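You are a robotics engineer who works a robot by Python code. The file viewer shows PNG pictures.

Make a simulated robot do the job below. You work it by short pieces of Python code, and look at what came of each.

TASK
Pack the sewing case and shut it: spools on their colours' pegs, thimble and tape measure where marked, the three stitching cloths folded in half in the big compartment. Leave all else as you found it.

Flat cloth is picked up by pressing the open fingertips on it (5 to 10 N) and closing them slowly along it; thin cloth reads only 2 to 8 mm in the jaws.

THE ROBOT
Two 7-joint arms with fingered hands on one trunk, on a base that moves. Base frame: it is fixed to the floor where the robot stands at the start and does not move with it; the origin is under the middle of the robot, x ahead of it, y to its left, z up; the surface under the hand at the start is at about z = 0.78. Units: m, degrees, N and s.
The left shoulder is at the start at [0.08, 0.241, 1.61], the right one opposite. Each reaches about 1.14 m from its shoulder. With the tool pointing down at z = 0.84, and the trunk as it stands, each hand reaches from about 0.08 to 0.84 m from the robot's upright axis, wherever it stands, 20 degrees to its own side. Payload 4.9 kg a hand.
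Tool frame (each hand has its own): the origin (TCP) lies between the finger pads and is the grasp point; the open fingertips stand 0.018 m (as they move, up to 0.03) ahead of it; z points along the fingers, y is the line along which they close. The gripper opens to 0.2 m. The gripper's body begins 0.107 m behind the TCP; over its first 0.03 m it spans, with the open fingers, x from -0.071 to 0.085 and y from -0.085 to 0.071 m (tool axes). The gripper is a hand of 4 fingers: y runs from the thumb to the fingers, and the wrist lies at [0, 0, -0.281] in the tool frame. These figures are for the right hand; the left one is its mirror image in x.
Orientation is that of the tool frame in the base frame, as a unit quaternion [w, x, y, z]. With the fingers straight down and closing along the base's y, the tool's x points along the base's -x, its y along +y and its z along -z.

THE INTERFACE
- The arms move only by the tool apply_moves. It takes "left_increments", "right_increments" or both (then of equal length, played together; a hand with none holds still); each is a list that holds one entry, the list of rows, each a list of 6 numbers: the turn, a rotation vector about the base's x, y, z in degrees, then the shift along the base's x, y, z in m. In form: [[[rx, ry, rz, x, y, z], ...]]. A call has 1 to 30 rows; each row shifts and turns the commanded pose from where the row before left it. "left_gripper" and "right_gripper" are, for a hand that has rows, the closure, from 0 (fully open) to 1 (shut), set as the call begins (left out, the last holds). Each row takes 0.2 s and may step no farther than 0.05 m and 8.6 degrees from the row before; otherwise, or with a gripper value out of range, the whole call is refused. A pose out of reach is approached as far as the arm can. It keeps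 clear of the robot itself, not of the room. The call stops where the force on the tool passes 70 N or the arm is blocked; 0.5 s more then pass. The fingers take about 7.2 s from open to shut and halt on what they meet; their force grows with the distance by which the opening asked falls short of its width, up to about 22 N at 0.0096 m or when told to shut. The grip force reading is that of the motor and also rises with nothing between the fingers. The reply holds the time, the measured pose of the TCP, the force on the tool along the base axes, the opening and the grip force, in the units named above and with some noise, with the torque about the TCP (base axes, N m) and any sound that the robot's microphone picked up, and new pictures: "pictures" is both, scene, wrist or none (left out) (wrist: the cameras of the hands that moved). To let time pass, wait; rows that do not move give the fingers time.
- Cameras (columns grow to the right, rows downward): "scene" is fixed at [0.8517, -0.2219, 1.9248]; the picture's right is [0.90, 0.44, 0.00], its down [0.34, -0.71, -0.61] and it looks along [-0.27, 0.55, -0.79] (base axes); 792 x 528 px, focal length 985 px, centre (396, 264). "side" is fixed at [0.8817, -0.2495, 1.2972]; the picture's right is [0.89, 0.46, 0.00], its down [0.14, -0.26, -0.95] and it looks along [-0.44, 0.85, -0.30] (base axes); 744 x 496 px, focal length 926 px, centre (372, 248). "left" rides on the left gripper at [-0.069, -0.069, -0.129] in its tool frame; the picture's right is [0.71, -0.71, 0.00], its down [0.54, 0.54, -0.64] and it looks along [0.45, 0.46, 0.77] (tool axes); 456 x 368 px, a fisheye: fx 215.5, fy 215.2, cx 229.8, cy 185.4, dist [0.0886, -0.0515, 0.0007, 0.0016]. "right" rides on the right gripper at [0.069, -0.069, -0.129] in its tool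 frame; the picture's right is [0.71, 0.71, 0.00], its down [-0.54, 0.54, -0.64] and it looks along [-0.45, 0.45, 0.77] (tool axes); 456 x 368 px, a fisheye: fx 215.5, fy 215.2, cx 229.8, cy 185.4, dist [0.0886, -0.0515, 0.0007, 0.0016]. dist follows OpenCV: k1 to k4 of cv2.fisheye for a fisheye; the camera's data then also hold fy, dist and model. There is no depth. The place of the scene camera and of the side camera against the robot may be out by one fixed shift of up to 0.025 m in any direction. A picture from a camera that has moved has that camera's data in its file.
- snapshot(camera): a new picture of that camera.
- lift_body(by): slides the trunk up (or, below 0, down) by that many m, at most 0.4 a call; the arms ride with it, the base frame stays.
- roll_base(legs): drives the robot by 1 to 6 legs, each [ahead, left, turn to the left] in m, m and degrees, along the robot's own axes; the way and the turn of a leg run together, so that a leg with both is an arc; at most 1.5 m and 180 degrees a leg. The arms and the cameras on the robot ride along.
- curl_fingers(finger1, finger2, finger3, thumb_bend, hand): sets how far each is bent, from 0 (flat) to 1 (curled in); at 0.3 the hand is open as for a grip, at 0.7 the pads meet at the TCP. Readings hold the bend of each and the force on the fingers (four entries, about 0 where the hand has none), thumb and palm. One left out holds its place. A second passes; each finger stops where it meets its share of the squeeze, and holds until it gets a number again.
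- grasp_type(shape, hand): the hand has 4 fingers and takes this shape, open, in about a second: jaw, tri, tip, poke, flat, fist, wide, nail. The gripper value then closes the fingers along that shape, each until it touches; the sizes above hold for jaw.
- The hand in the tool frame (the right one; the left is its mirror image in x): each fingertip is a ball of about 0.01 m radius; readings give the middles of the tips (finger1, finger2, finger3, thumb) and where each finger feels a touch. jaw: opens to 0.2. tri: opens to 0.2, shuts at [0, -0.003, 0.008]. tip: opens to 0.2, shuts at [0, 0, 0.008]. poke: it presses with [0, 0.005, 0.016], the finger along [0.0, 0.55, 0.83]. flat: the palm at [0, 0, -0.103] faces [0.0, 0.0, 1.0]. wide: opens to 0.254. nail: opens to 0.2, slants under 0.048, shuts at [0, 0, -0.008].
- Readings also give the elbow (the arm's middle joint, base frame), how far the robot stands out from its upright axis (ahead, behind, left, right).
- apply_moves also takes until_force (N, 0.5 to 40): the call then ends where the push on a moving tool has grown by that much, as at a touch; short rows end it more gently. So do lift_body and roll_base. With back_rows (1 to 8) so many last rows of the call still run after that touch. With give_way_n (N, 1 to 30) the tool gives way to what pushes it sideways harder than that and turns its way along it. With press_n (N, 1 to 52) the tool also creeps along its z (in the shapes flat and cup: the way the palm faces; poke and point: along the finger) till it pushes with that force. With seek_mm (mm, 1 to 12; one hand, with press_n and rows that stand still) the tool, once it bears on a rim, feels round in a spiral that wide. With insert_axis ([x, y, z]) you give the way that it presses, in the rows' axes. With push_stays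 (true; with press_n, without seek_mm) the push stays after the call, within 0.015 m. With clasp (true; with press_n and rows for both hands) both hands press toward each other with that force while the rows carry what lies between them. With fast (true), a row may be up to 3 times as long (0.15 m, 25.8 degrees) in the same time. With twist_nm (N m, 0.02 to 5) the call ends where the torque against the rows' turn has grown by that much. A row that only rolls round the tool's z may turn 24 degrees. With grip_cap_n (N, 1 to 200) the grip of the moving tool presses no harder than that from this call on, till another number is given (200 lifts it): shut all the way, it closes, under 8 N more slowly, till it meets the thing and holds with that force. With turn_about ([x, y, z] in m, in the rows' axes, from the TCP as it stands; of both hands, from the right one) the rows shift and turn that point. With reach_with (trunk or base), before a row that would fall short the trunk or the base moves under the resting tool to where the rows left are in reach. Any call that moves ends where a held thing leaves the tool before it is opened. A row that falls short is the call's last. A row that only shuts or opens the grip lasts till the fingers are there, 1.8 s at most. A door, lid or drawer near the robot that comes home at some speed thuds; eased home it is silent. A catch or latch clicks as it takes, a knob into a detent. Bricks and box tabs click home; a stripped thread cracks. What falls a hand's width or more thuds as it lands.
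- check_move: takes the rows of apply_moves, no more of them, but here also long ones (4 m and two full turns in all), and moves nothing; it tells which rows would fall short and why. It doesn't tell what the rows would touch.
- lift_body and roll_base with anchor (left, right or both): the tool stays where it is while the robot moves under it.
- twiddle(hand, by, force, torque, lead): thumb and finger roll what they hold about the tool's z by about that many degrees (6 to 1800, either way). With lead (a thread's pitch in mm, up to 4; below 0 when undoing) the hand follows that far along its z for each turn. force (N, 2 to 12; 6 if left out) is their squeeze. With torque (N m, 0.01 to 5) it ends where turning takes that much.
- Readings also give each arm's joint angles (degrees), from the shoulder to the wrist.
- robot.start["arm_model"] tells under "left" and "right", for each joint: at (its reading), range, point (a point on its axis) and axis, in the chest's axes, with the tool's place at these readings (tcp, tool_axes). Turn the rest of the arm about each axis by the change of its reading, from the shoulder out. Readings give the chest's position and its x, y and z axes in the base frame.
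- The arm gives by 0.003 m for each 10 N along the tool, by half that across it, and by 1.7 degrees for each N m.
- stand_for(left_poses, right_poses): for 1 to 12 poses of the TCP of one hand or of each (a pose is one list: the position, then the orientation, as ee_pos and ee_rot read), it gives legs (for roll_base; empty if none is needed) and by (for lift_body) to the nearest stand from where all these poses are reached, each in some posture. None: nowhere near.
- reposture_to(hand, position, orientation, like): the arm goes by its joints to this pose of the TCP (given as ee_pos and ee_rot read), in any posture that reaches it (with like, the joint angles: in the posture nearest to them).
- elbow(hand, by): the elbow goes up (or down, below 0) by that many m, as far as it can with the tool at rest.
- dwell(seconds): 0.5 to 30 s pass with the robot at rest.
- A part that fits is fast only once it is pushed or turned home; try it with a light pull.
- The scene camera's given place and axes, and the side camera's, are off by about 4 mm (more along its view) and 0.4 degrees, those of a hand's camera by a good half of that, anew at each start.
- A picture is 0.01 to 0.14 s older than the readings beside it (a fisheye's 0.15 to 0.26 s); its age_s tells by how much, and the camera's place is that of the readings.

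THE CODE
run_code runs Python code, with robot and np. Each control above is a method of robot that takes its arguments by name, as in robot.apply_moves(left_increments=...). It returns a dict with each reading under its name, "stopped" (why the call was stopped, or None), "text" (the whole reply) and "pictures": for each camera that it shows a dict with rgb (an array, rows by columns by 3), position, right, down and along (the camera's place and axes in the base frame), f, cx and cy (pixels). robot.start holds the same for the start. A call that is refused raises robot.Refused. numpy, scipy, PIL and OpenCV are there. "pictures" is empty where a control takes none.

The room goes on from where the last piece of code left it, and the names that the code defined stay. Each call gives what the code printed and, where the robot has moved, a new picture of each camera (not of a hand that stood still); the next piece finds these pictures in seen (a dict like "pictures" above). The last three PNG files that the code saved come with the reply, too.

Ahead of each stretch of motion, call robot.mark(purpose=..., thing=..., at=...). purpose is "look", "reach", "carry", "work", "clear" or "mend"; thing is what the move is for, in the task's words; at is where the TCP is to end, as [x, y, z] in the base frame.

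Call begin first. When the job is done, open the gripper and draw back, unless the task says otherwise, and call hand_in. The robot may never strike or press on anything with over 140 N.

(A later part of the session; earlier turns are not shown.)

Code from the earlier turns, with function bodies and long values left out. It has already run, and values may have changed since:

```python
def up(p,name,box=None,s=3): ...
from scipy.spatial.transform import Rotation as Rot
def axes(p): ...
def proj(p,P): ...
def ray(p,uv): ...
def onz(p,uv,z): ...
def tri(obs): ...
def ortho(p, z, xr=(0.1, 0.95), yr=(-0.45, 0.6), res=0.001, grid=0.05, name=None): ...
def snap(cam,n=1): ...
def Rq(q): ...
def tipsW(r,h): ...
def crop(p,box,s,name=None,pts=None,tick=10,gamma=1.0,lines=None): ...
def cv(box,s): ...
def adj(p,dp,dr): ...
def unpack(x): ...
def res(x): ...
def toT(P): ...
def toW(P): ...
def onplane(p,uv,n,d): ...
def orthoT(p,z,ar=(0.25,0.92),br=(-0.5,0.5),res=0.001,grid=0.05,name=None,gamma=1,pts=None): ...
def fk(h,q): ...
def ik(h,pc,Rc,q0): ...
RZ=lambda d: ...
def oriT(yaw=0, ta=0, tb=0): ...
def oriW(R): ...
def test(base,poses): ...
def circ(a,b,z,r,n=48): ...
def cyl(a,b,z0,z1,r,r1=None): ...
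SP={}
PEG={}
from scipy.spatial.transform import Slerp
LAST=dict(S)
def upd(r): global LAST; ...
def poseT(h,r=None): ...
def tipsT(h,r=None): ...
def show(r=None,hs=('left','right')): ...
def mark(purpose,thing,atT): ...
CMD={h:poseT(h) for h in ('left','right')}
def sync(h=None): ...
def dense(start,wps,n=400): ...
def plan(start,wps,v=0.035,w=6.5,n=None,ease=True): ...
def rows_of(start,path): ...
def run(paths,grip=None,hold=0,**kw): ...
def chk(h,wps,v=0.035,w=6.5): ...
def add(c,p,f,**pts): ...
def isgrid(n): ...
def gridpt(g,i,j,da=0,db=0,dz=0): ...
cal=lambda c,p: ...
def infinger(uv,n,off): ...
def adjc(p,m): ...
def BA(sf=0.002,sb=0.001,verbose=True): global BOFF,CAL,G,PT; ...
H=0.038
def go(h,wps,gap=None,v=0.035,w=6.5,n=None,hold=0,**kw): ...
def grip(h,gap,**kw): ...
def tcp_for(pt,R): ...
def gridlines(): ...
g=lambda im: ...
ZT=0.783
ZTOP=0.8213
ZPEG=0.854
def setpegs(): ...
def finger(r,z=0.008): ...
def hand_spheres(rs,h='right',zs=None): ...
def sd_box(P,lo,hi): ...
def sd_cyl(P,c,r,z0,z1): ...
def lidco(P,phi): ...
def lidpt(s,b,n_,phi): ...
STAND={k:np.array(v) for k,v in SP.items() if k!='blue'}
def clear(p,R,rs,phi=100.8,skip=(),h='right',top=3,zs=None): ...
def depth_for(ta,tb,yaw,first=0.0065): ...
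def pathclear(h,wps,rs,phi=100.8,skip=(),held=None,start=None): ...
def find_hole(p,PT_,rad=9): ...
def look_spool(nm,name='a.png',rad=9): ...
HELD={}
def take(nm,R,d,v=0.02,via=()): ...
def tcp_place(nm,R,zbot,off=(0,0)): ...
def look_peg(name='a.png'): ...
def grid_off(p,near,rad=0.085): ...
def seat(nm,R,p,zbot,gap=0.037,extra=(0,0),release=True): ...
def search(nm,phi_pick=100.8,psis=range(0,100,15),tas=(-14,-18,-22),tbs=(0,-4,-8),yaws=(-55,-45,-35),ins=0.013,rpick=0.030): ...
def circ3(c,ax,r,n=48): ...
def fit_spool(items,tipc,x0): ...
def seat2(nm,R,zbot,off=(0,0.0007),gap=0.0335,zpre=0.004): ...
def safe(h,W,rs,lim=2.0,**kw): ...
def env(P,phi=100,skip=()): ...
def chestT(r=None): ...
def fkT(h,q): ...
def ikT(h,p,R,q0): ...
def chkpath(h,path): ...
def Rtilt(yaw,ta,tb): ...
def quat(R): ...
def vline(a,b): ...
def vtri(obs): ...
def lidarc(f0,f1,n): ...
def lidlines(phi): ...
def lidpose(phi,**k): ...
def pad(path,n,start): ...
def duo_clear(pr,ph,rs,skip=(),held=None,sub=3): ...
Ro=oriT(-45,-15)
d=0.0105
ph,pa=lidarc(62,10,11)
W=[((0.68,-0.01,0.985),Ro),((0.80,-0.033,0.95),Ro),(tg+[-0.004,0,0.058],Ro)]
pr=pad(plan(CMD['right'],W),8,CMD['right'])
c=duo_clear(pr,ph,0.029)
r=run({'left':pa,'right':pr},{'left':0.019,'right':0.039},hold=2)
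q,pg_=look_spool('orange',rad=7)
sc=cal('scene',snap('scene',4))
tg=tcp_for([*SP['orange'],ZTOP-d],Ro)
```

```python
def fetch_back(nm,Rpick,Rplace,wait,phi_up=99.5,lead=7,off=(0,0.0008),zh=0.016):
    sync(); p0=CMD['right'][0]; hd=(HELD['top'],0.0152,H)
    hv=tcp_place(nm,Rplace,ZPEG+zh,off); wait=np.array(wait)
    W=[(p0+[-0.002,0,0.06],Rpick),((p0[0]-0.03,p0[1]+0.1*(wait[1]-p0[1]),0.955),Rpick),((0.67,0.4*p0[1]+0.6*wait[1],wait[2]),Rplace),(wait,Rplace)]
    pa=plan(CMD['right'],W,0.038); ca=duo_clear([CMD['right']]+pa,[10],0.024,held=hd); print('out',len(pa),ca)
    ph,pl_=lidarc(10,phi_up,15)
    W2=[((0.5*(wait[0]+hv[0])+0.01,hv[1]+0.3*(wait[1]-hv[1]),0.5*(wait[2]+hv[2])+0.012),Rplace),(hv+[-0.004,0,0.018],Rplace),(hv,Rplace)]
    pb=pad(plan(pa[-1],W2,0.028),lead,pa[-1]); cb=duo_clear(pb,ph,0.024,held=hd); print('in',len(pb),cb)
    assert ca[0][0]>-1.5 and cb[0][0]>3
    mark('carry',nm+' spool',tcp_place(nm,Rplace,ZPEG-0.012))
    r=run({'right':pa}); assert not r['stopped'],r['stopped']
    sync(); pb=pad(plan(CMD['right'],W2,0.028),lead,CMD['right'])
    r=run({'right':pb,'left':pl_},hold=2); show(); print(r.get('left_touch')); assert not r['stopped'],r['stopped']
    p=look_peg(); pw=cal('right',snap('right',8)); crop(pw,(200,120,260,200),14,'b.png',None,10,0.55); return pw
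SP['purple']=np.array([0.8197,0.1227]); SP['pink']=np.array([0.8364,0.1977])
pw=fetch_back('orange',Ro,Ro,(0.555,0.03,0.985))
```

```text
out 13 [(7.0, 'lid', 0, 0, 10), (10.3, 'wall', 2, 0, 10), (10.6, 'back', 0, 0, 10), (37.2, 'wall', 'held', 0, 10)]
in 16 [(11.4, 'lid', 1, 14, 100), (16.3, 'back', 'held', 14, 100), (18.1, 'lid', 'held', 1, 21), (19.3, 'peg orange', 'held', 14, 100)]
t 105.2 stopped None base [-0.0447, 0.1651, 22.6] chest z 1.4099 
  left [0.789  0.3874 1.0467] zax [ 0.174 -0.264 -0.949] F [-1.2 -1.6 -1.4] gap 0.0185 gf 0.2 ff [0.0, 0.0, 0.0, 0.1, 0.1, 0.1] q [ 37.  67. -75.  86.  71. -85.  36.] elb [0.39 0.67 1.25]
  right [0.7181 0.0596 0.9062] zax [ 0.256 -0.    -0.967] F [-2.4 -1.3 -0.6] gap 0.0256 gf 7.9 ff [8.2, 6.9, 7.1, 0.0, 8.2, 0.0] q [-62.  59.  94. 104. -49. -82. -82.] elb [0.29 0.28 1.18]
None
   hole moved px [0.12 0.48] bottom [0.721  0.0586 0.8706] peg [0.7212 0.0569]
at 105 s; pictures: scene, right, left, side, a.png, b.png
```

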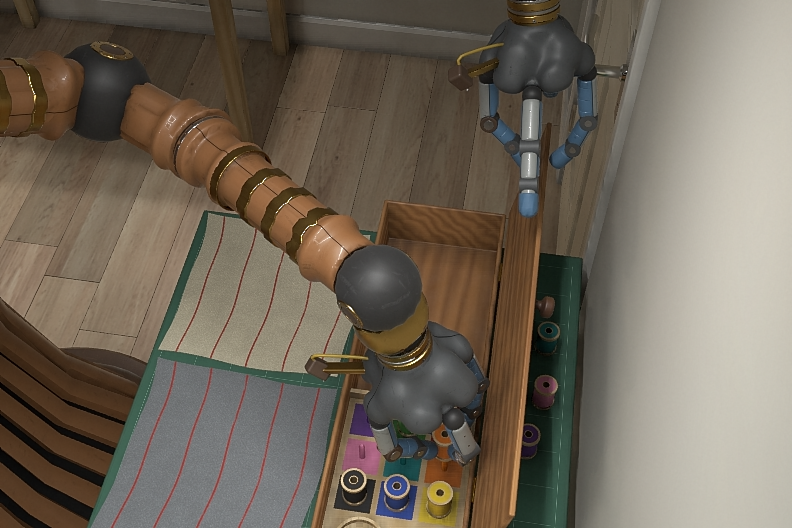

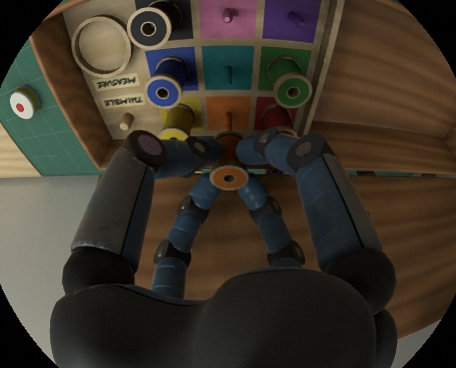

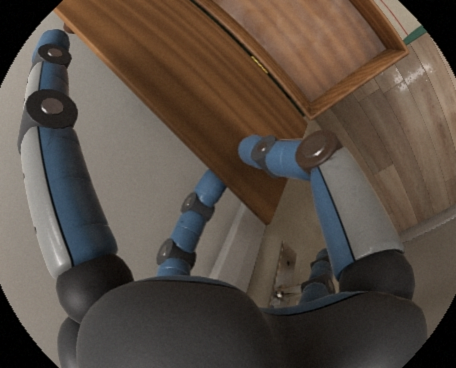

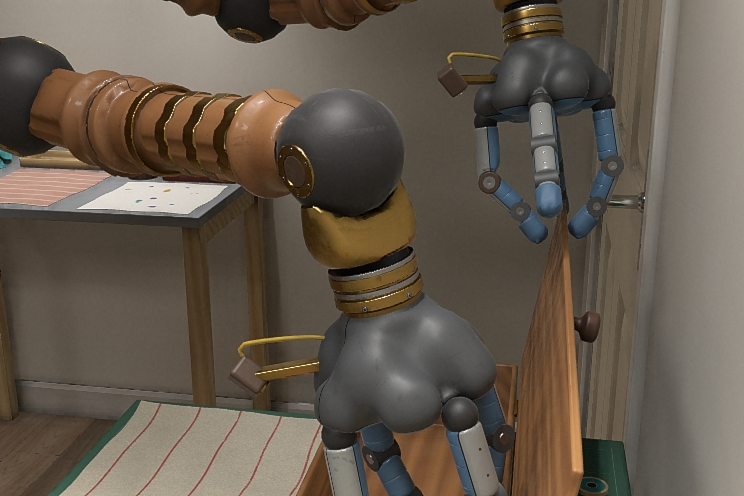

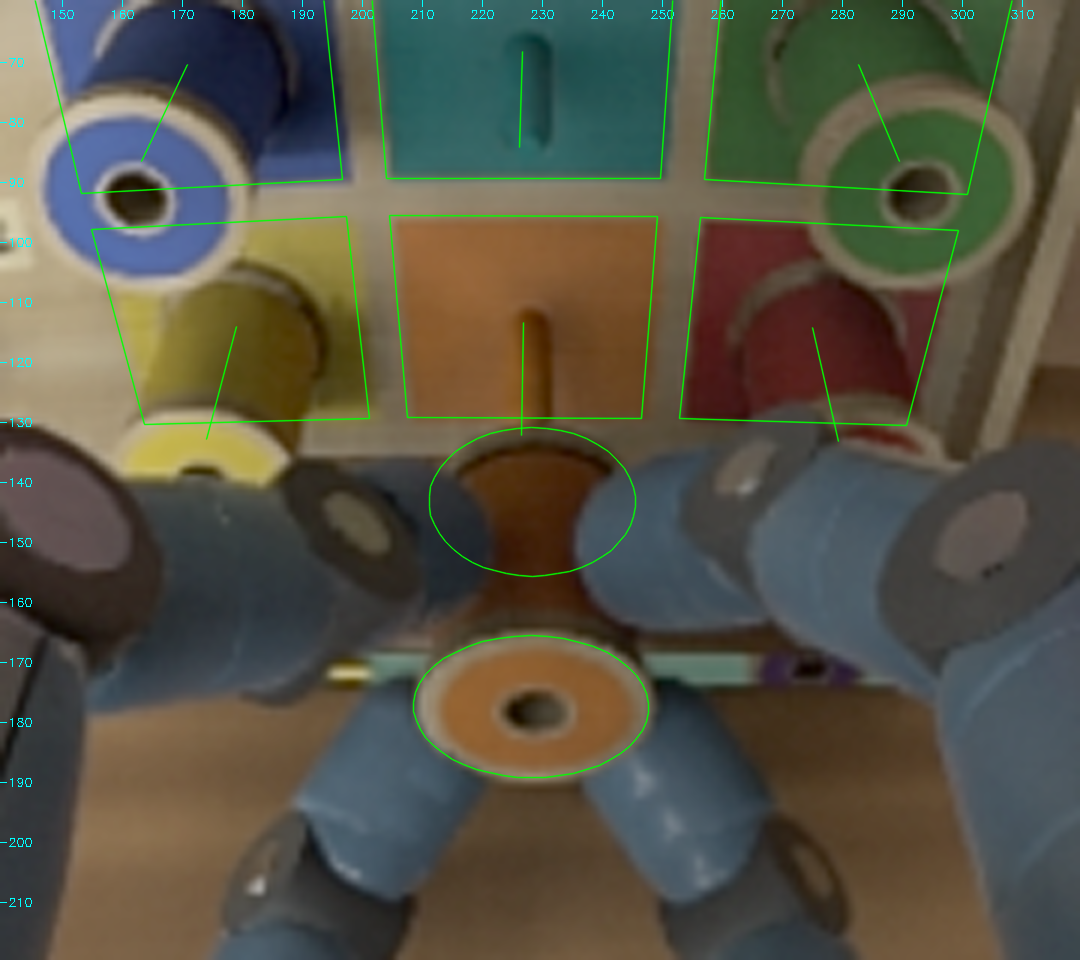

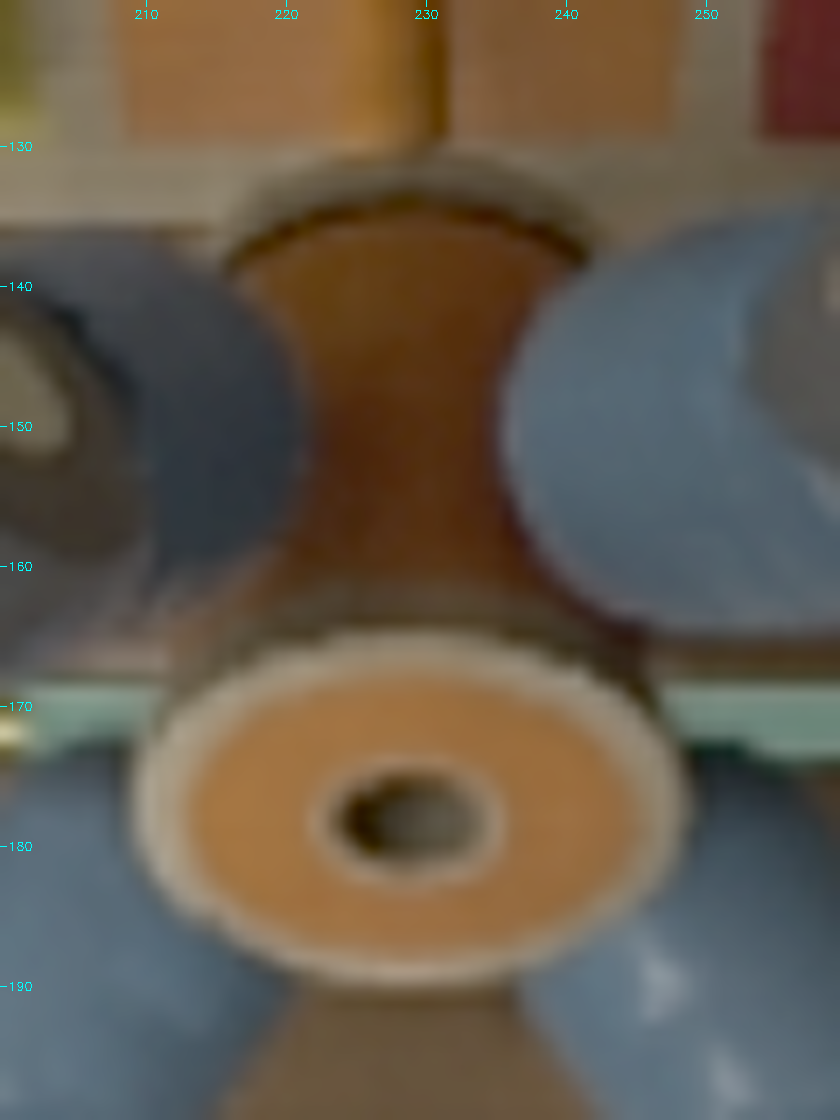

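```python
print(grid_off(pw,PEG['orange']))
r=seat2('orange',Ro,ZPEG-0.012,off=(-0.0003,0.0011),gap=0.034)
```

```text
[-0.      0.0009]
clear [(5.6, 'back', 1, 0.008), (6.0, 'lid', 1, -0.011)]
t 107.2 stopped None base [-0.0447, 0.1651, 22.6] chest z 1.4102 
  right [0.7182 0.0581 0.8777] zax [ 0.259  0.001 -0.966] F [-0.3 -1.9  1.3] gap 0.0256 gf 7.8 ff [7.6, 7.0, 7.4, 0.1, 7.5, 0.1] q [-62.  57.  96. 102. -48. -79. -82.] elb [0.28 0.27 1.16]
   err [ 0.3 -0.9  0.1]
[[0.0131, -0.0009, 0.0096], [-0.0021, 0.0159, 0.0071], [-0.0154, 0.0006, 0.0075], [0.0008, -0.0151, 0.0094]]
t 108.2 stopped None base [-0.0447, 0.1651, 22.6] chest z 1.4102 
  right [0.7176 0.0579 0.8776] zax [ 0.257  0.002 -0.966] F [-1.6 -1.8  0.7] gap 0.0338 gf 0.1 ff [0.0, 0.1, 0.1, 0.1, 0.0, 0.0] q [-62.  57.  96. 102. -48. -79. -82.] elb [0.28 0.27 1.16]
   tips [[0.0253, 0.0007, 0.008], [-0.0006, 0.0256, 0.0081], [-0.0262, 0.0004, 0.0075], [-0.0003, -0.0258, 0.0082]]
at 108 s; pictures: scene, right, side, a.png
```

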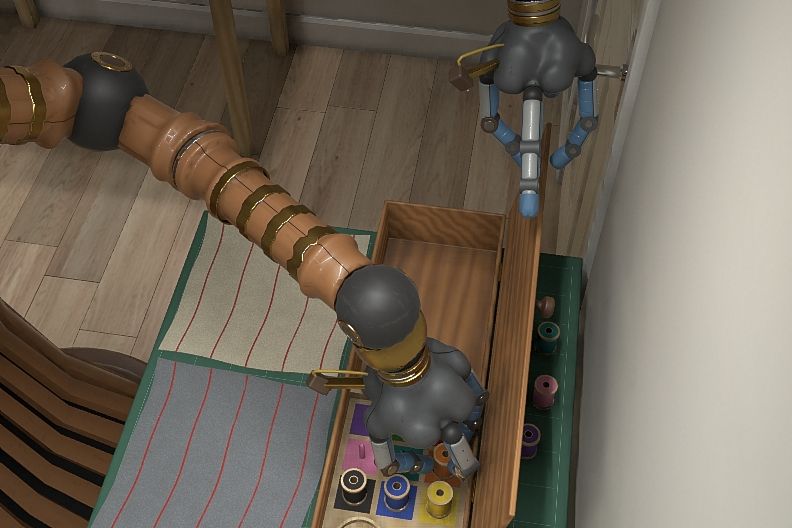

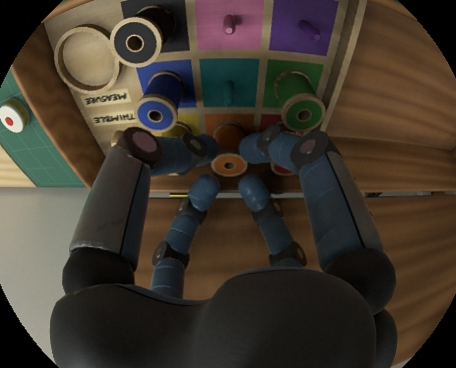

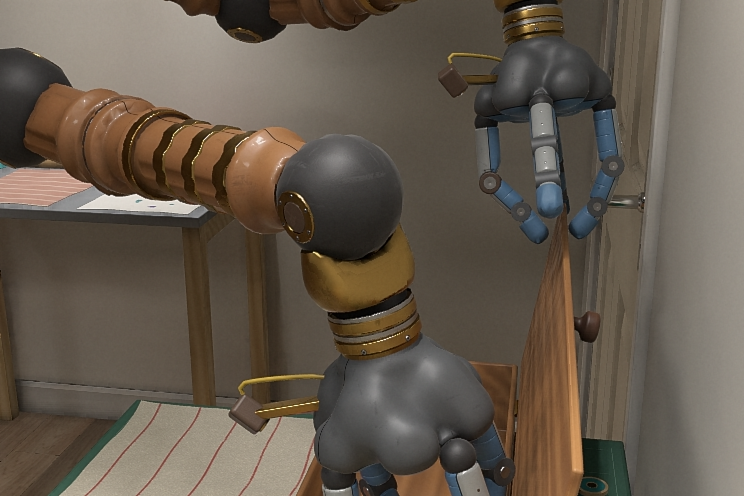

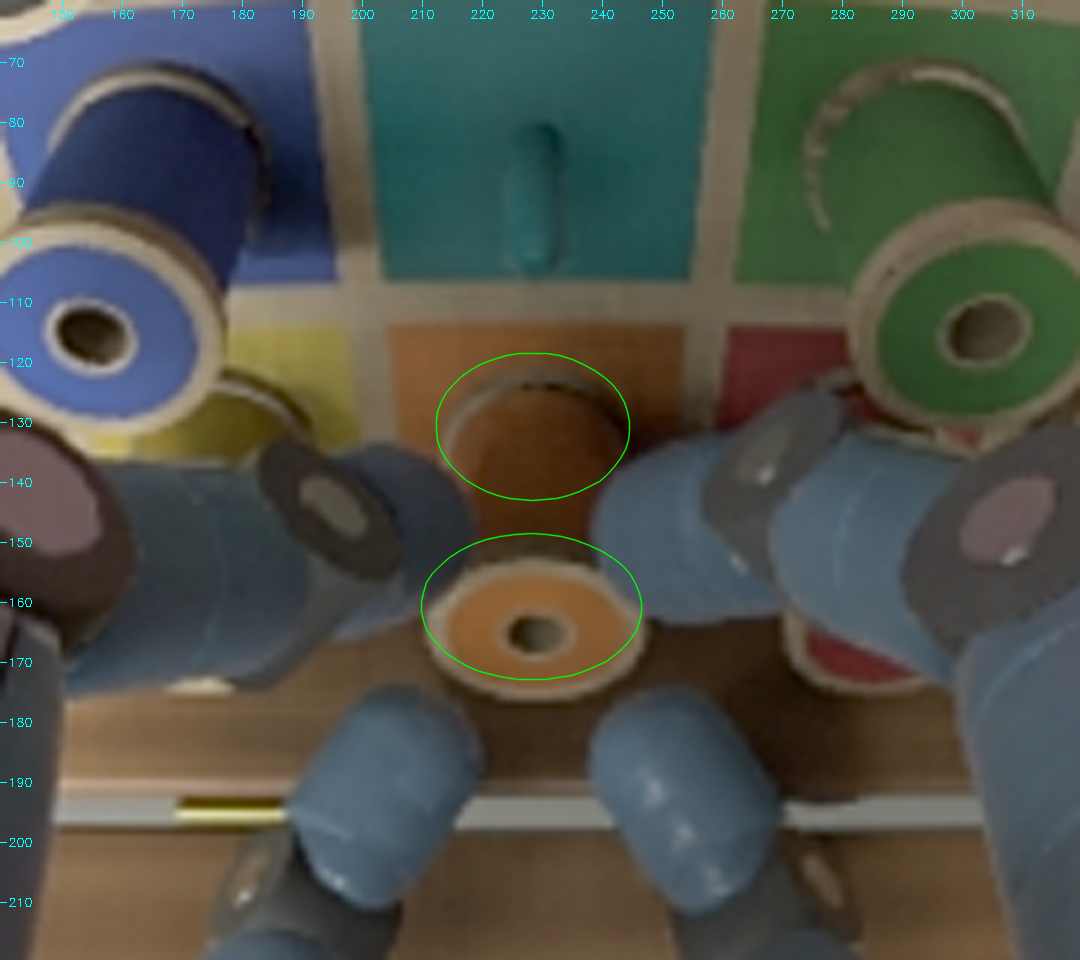

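```python
def fetch_out(nm,prev,R,d,wait,phi0=99.5,lead=3,lag=12,gap=0.039):
    sync(); p0,R0=CMD['right']; wait=np.array(wait); tg=tcp_for([*SP[nm],ZTOP-d],R)
    W=[(p0+[-0.004,0,0.03],R0),((0.5*(p0[0]+wait[0])+0.008,0.5*(p0[1]+wait[1]),0.5*(p0[2]+wait[2])+0.015),None),(wait,R)]
    W[1]=(W[1][0],Slerp([0,1],Rot.concatenate([R0,R]))(0.5))
    pa=plan(CMD['right'],W,0.034); ph,pl_=lidarc(phi0,10,15)
    ph=[phi0]*lead+list(ph); pl_=[CMD['left']]*lead+pl_
    W2=[((0.68,0.55*wait[1]+0.45*tg[1],wait[2]+0.005),R),((tg[0]-0.03,0.08*wait[1]+0.92*tg[1],0.955),R),(tg+[-0.002,0,0.058],R)]
    pb=plan(pa[-1],W2,0.04); pr=pa+[pa[-1]]*max(0,lead+lag-len(pa))+pb
    c=duo_clear([CMD['right']]+pr,[phi0]+ph,0.029,skip=('peg '+prev,)); print(len(pa),len(pr),c); assert c[0][0]>0.5 and len(pr)<=28
    print(chkpath('right',pr),'|',chkpath('left',pl_))
    mark('reach',nm+' spool',tg)
    r=run({'right':pr,'left':pl_},{'right':gap},hold=2); show(); print(r.get('left_touch')); assert not r['stopped'],r['stopped']
    return look_spool(nm,rad=7)
Rv=oriT(-45,1); d=0.0066
q,pg_=fetch_out('purple','orange',Rv,d,(0.545,0.08,0.995),gap=0.038)
```

```text
9 26 [(4.5, 'wall', 4, 25, 10), (5.5, 'lid', 2, 0, 100), (7.7, 'back', 2, 0, 100), (9.7, 'peg green', 0, 0, 100)]
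every row is in reach | every row is in reach
t 115.0 stopped None base [-0.0447, 0.1651, 22.6] chest z 1.4092 
  left [0.5879 0.3873 0.911 ] zax [ 0.862 -0.251 -0.441] F [-1.6 -3.6 -1.3] gap 0.0197 gf 0.1 ff [0.1, 0.1, 0.1, 0.1, 1.5, 0.0] q [  97.   45. -135.  125.  -11.  -36.   54.] elb [0.02 0.71 1.07]
  right [0.8186 0.1231 0.8811] zax [-0.017 -0.001 -1.   ] F [-0.7 -0.5  0.2] gap 0.0393 gf 0.0 ff [0.1, 0.1, 0.0, 0.0, 0.0, 0.0] q [-40.  67.  87.  63. -68. -83. -62.] elb [0.42 0.21 1.24]
[None, None, None, [-0.0006, -0.0107, 0.0055]]
purple seen at [0.821  0.1227] shift [ 1.3 -0. ] area 42
at 115 s; pictures: scene, right, left, side, a.png
```

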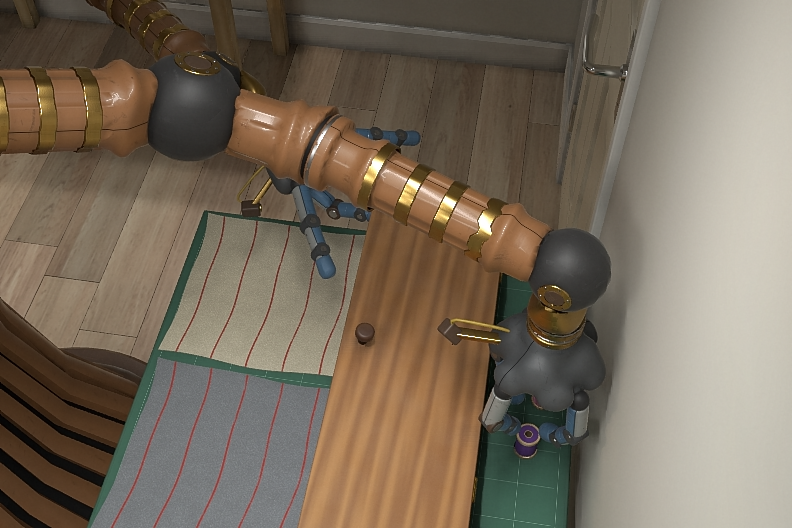

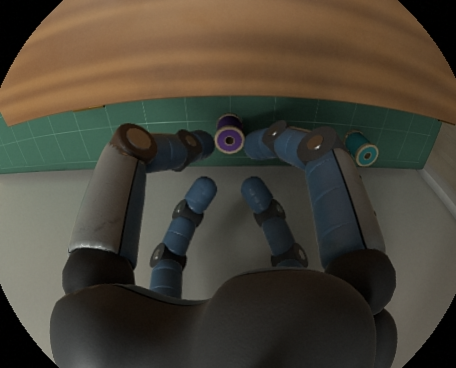

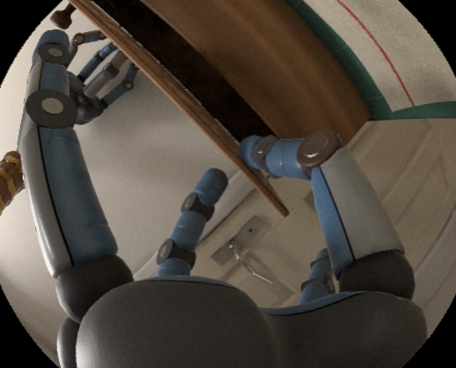

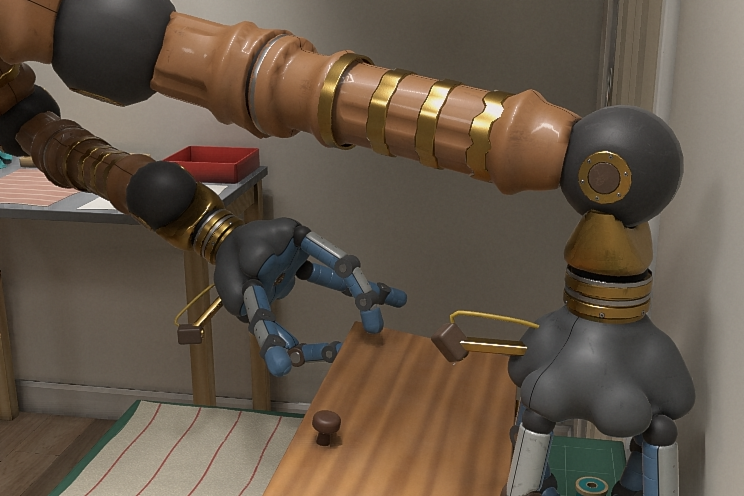

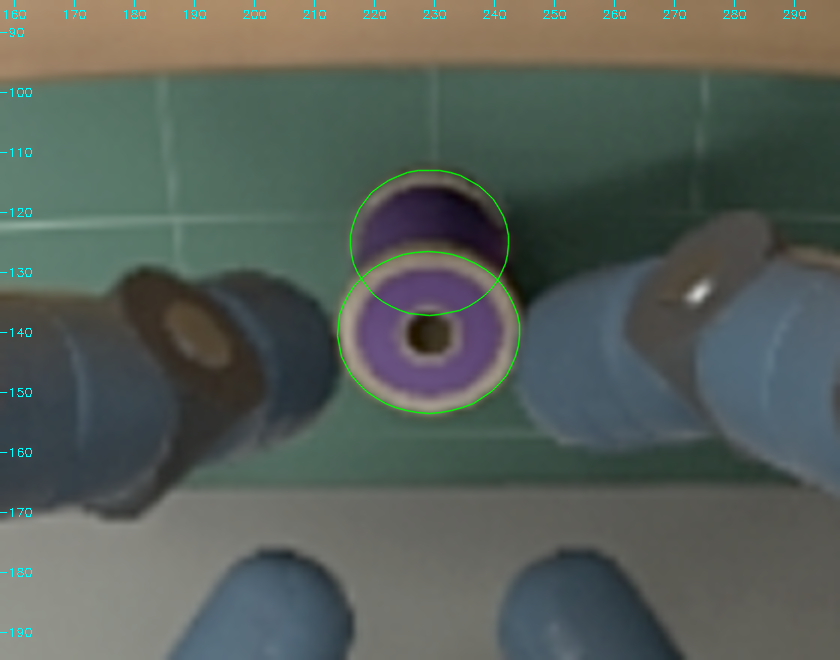

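```python
SP['purple']=q; Rv=oriT(-45,0.5); d=0.0066; tg=tcp_for([*SP['purple'],ZTOP-d],Rv); print(clear(tg,Rv,0.028,phi=9,skip=('purple',)))
r=go('right',[(tg+[0,0,0.03],Rv),(tg,Rv)],gap=0.036,v=0.012); print(r.get('right_touch'))
def take2(nm):
    r=grip('right',0.0,grip_cap_n=8)
    p=cal('right',snap('right',3)); tcp,Rt=poseT('right')
    uv,n=find_hole(p,[*SP[nm],ZTOP-0.0005],9); top=toT(onz(p,uv,ZTOP-0.0005)); top[2]=ZTOP
    HELD.update(nm=nm,top=Rt.inv().apply(top-tcp),ax=Rt.inv().apply([0,0,1]),uv=uv,img=p)
    print('   moved by',np.round((top[:2]-SP[nm])*1000,1),'top in tool',HELD['top'],'uv',uv); STAND.pop(nm,None)
    crop(p,(160,110,300,220),6,'c.png',None,10,0.65,cyl(*top[:2],ZT,ZTOP,0.0152)); print(r.get('right_touch'))
take2('purple')
```

```text
[(1.8, 'lid', 0, -0.047), (2.3, 'wall', 4, -0.123), (2.5, 'back', 0, -0.047)]
t 116.8 stopped None base [-0.0447, 0.1651, 22.6] chest z 1.4092 
  right [0.8208 0.1222 0.823 ] zax [-0.01  -0.001 -1.   ] F [-2.2  0.9 -0.9] gap 0.0357 gf 0.0 ff [0.0, 0.0, 0.1, 0.0, 0.0, 0.1] q [-38.  63.  87.  56. -66. -78. -60.] elb [0.42 0.18 1.21]
   err [-0.3 -0.5  0.3]
None
t 118.3 stopped None base [-0.0447, 0.1651, 22.6] chest z 1.4093 
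  right [0.8206 0.1225 0.8233] zax [-0.01  -0.001 -1.   ] F [-2.3  0.2  2.1] gap 0.021 gf 7.0 ff [6.4, 7.5, 4.3, 0.0, 7.9, 0.0] q [-38.  63.  87.  56. -66. -78. -60.] elb [0.42 0.18 1.21]
   tips [[0.0218, 0.0004, 0.0092], [-0.0006, 0.023, 0.0091], [-0.022, 0.0, 0.0082], [0.0005, -0.0209, 0.0092]]
   moved by [0.1 0.2] top in tool [-0.0001  0.0007  0.002 ] uv [229.7818 171.7091]
[[0.0146, 0.0008, 0.0091], [0.0001, 0.0157, 0.0087], [-0.0142, 0.0, 0.0083], [0.0002, -0.0144, 0.0092]]
at 118 s; pictures: scene, right, side, c.png
```

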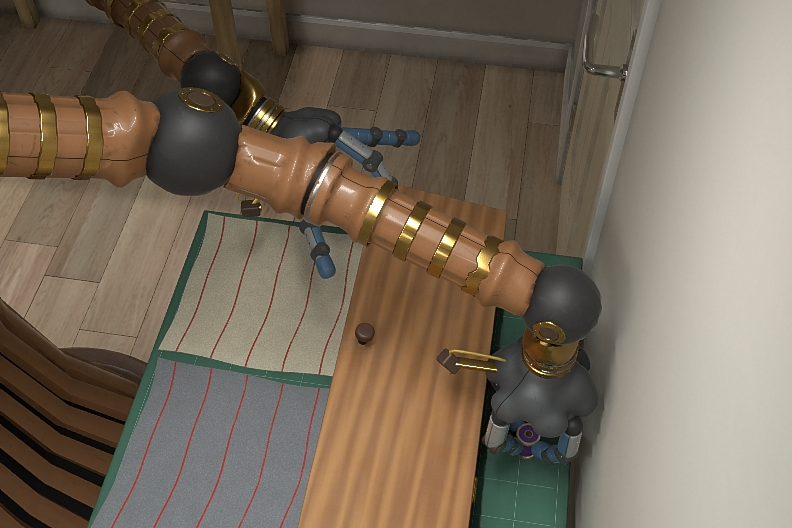

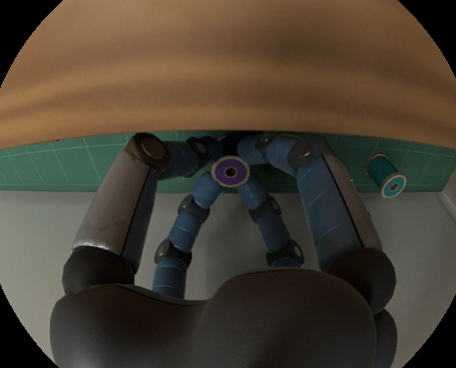

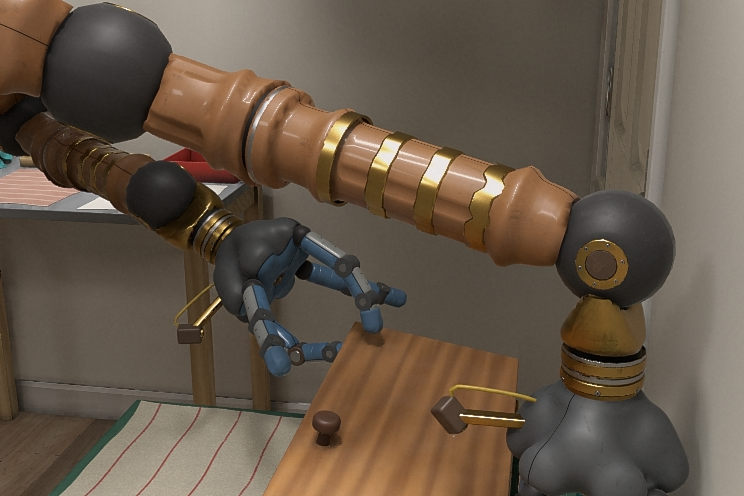

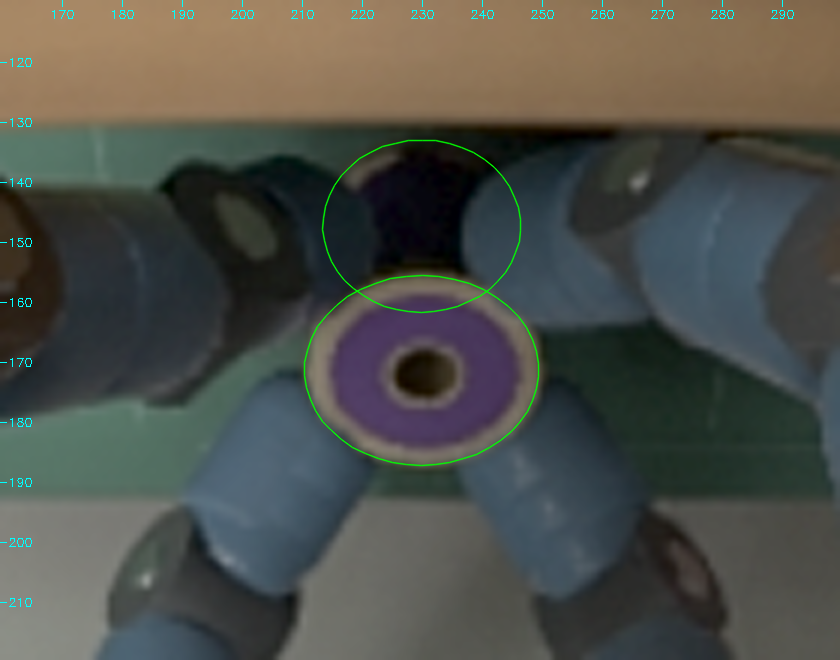

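```python
pw=fetch_back('purple',Rv,Rv,(0.545,0.095,0.995),phi_up=80,lead=7,off=(0,0.001))
```

```text
out 12 [(2.2, 'lid', 0, 0, 10), (2.8, 'wall', 4, 0, 10), (5.9, 'back', 0, 0, 10), (32.6, 'lid', 'held', 3, 10)]
in 13 [(3.6, 'lid', 4, 10, 68), (15.2, 'front', 'held', 11, 75), (19.3, 'peg purple', 'held', 11, 75), (21.0, 'peg green', 'held', 11, 75)]
t 124.9 stopped None base [-0.0447, 0.1651, 22.6] chest z 1.4104 
  left [0.7343 0.3869 1.0468] zax [ 0.362 -0.26  -0.895] F [-1.  -0.3 -0.4] gap 0.0183 gf 0.0 ff [0.0, 0.0, 0.0, 0.0, 0.2, 0.0] q [ 50.  71. -88. 106.  66. -71.  47.] elb [0.33 0.74 1.26]
  right [0.6208 0.1073 0.9093] zax [-0.009  0.001 -1.   ] F [-1.5  0.5  0.3] gap 0.021 gf 8.1 ff [8.8, 9.6, 5.2, 0.1, 10.3, 0.0] q [-68.  63.  97. 106. -62. -92. -79.] elb [0.26 0.31 1.2 ]
None
   hole moved px [0.15 0.01] bottom [0.6214 0.1078 0.8693] peg [0.6213 0.1068]
at 125 s; pictures: scene, right, left, side, a.png, b.png
```

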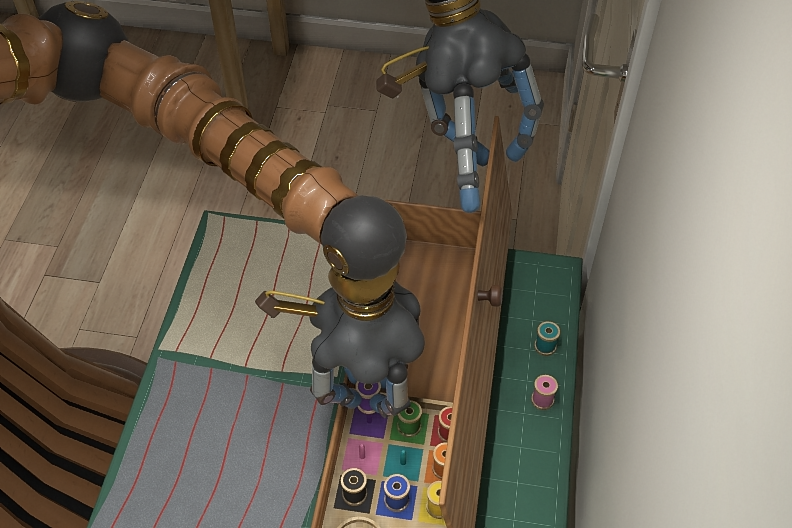

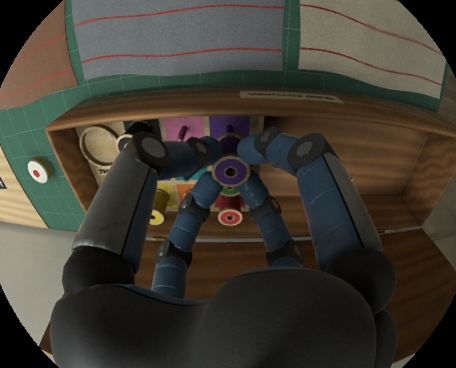

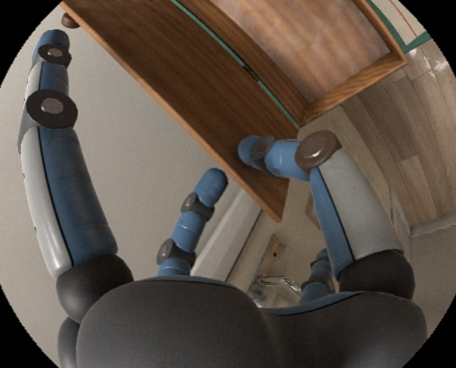

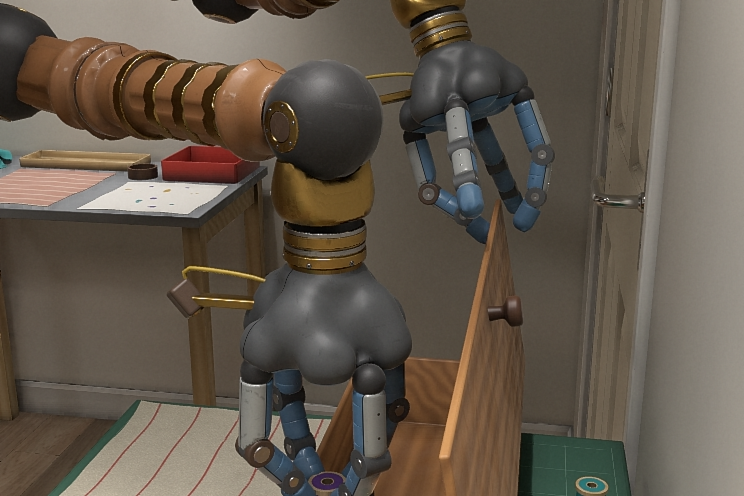

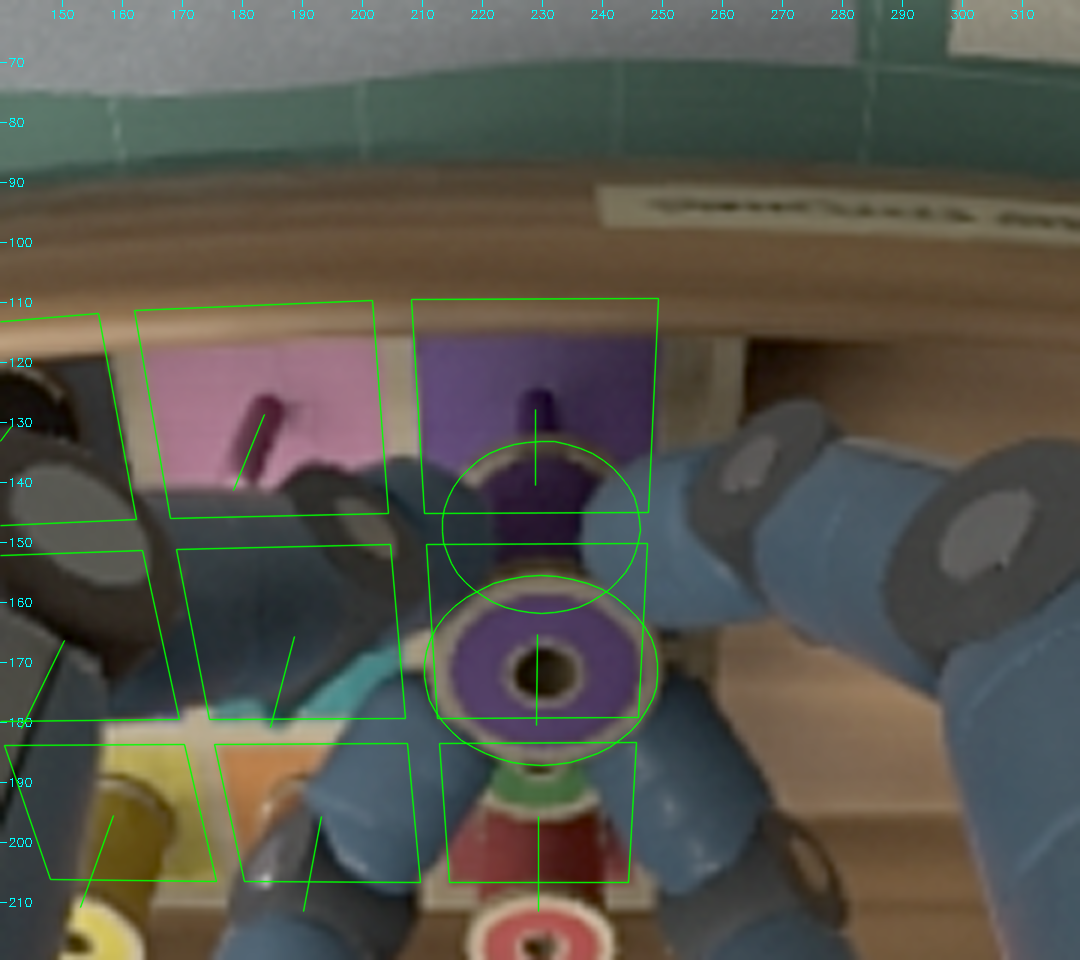

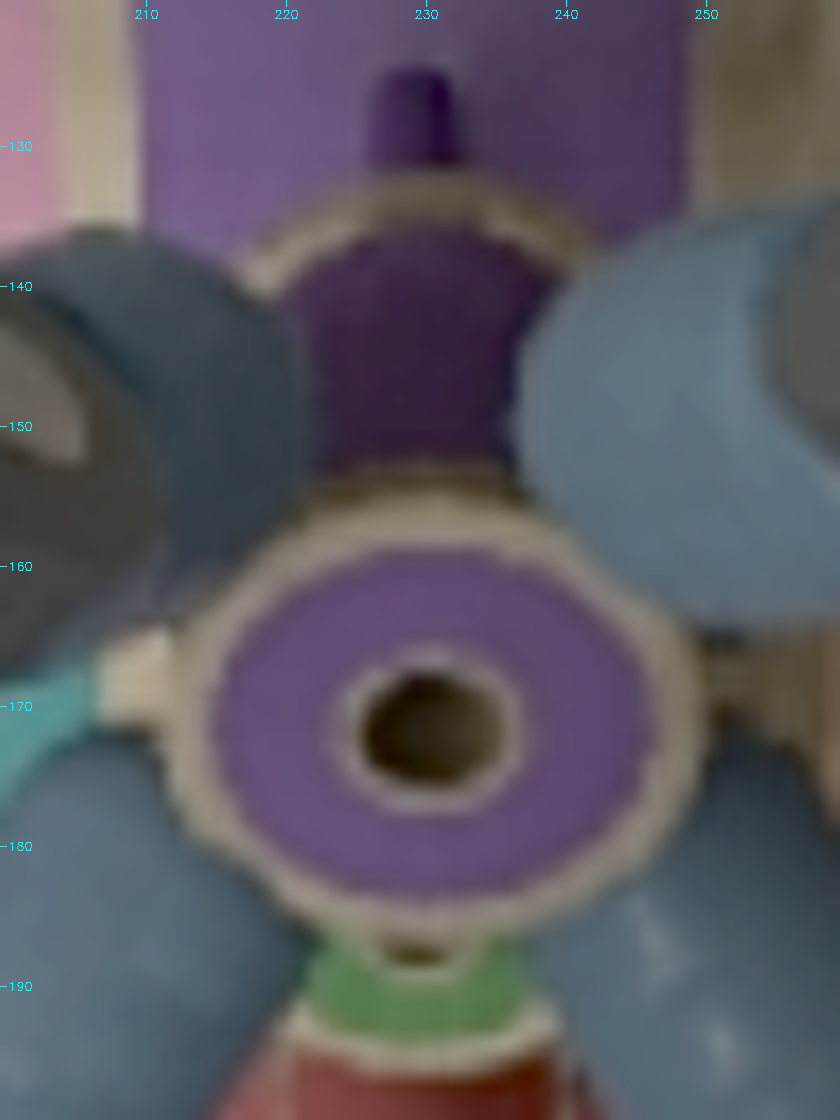

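```python
r=seat2('purple',Rv,ZPEG-0.013,off=(0.0008,0.0007),gap=0.033)
```

```text
clear [(2.5, 'front', 0, 0.008), (12.8, 'peg green', 2, 0.008)]
t 126.9 stopped None base [-0.0447, 0.1651, 22.6] chest z 1.4104 
  right [0.6213 0.107  0.8811] zax [-0.01  -0.001 -1.   ] F [-1.5  0.3  0.8] gap 0.0212 gf 7.7 ff [8.7, 10.1, 5.6, 0.0, 10.5, 0.0] q [-68.  61.  98. 104. -60. -90. -78.] elb [0.25 0.3  1.19]
   err [-0.2 -0.1  0.1]
[[0.0151, 0.0012, 0.0073], [0.0009, 0.0155, 0.0092], [-0.0133, 0.0003, 0.0083], [0.0, -0.0137, 0.0083]]
t 128.3 stopped None base [-0.0447, 0.1651, 22.6] chest z 1.4104 
  right [0.6215 0.107  0.8814] zax [-0.008 -0.002 -1.   ] F [-1.1  0.4  0.9] gap 0.0323 gf 0.0 ff [0.0, 0.0, 0.0, 0.0, 0.0, 0.0] q [-68.  61.  98. 104. -60. -90. -78.] elb [0.25 0.3  1.19]
   tips [[0.0264, 0.0, 0.009], [-0.0006, 0.0272, 0.0081], [-0.0258, 0.0, 0.0083], [-0.0002, -0.0267, 0.009]]
at 128 s; pictures: scene, right, side, a.png
```

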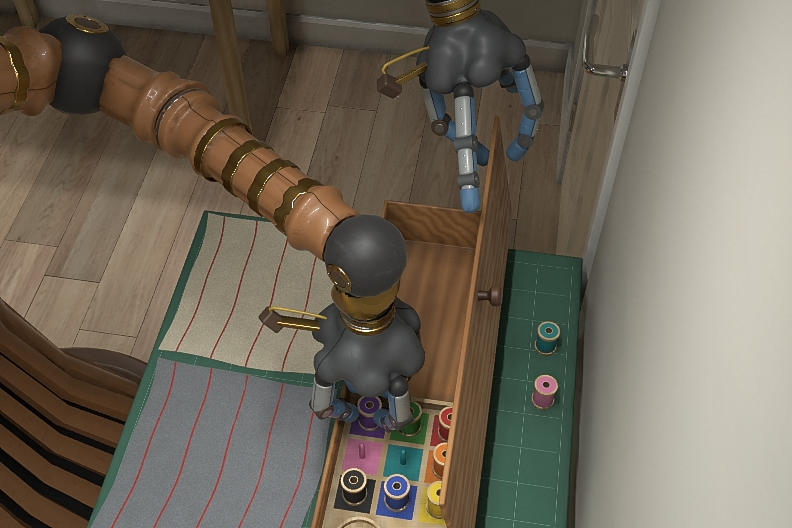

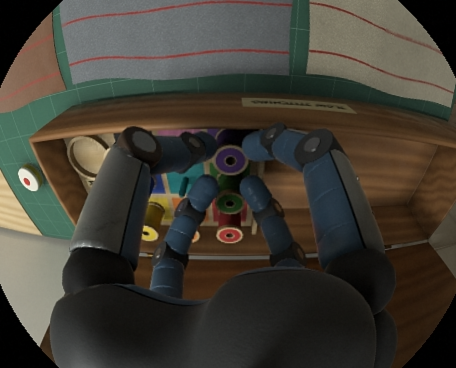

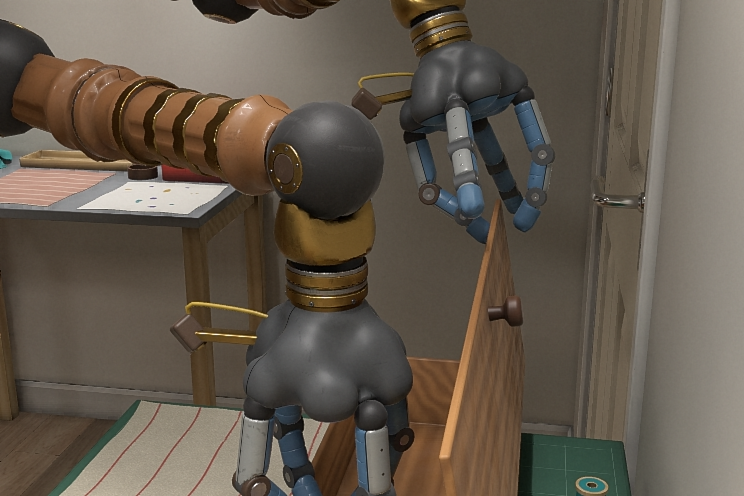

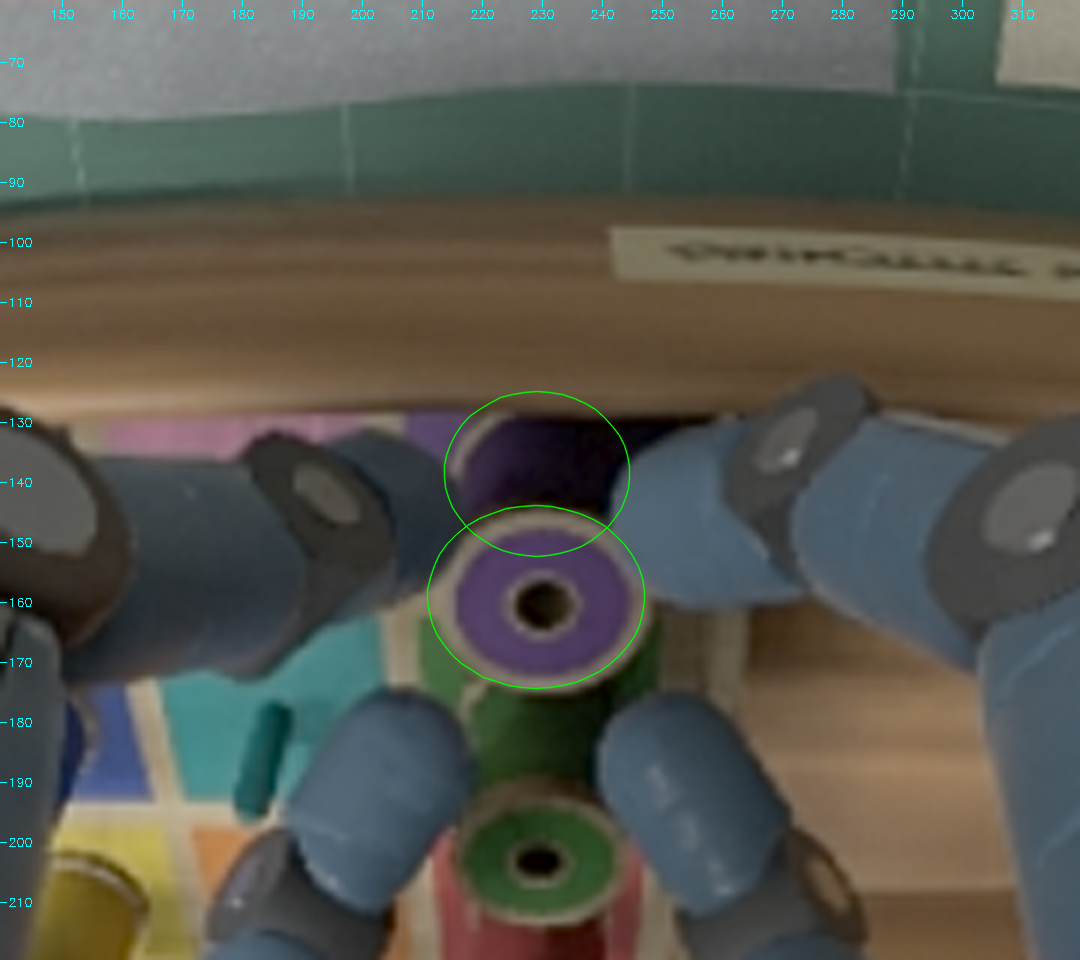

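```python
Ri=oriT(-45,-8); d=0.0082
q,pg_=fetch_out('pink','purple',Ri,d,(0.55,0.11,0.995),phi0=80,lead=1,lag=11,gap=0.038)
```

```text
6 23 [(4.0, 'front', 0, 0, 80), (6.0, 'wall', 1, 22, 10), (15.6, 'peg green', 2, 0, 80), (26.4, 'lid', 0, 22, 10)]
every row is in reach | every row is in reach
t 133.8 stopped None base [-0.0447, 0.1651, 22.6] chest z 1.4092 
  left [0.5871 0.3865 0.9106] zax [ 0.858 -0.259 -0.444] F [-2.8 -1.4  0.8] gap 0.0181 gf 0.2 ff [0.0, 0.1, 0.0, 0.0, 1.8, 0.1] q [  94.   47. -134.  125.  -13.  -36.   58.] elb [0.03 0.73 1.08]
  right [0.833  0.1979 0.8783] zax [ 0.136  0.007 -0.991] F [ 0.5 -0.5  0.4] gap 0.038 gf 0.0 ff [0.1, 0.0, 0.1, 0.1, 0.0, 0.0] q [-47.  65.  85.  64. -64. -75. -57.] elb [0.38 0.24 1.23]
[None, None, None, [-0.0007, -0.0113, 0.0065]]
pink seen at [0.8369 0.1978] shift [0.5 0.1] area 40
at 134 s; pictures: scene, right, left, side, a.png
```

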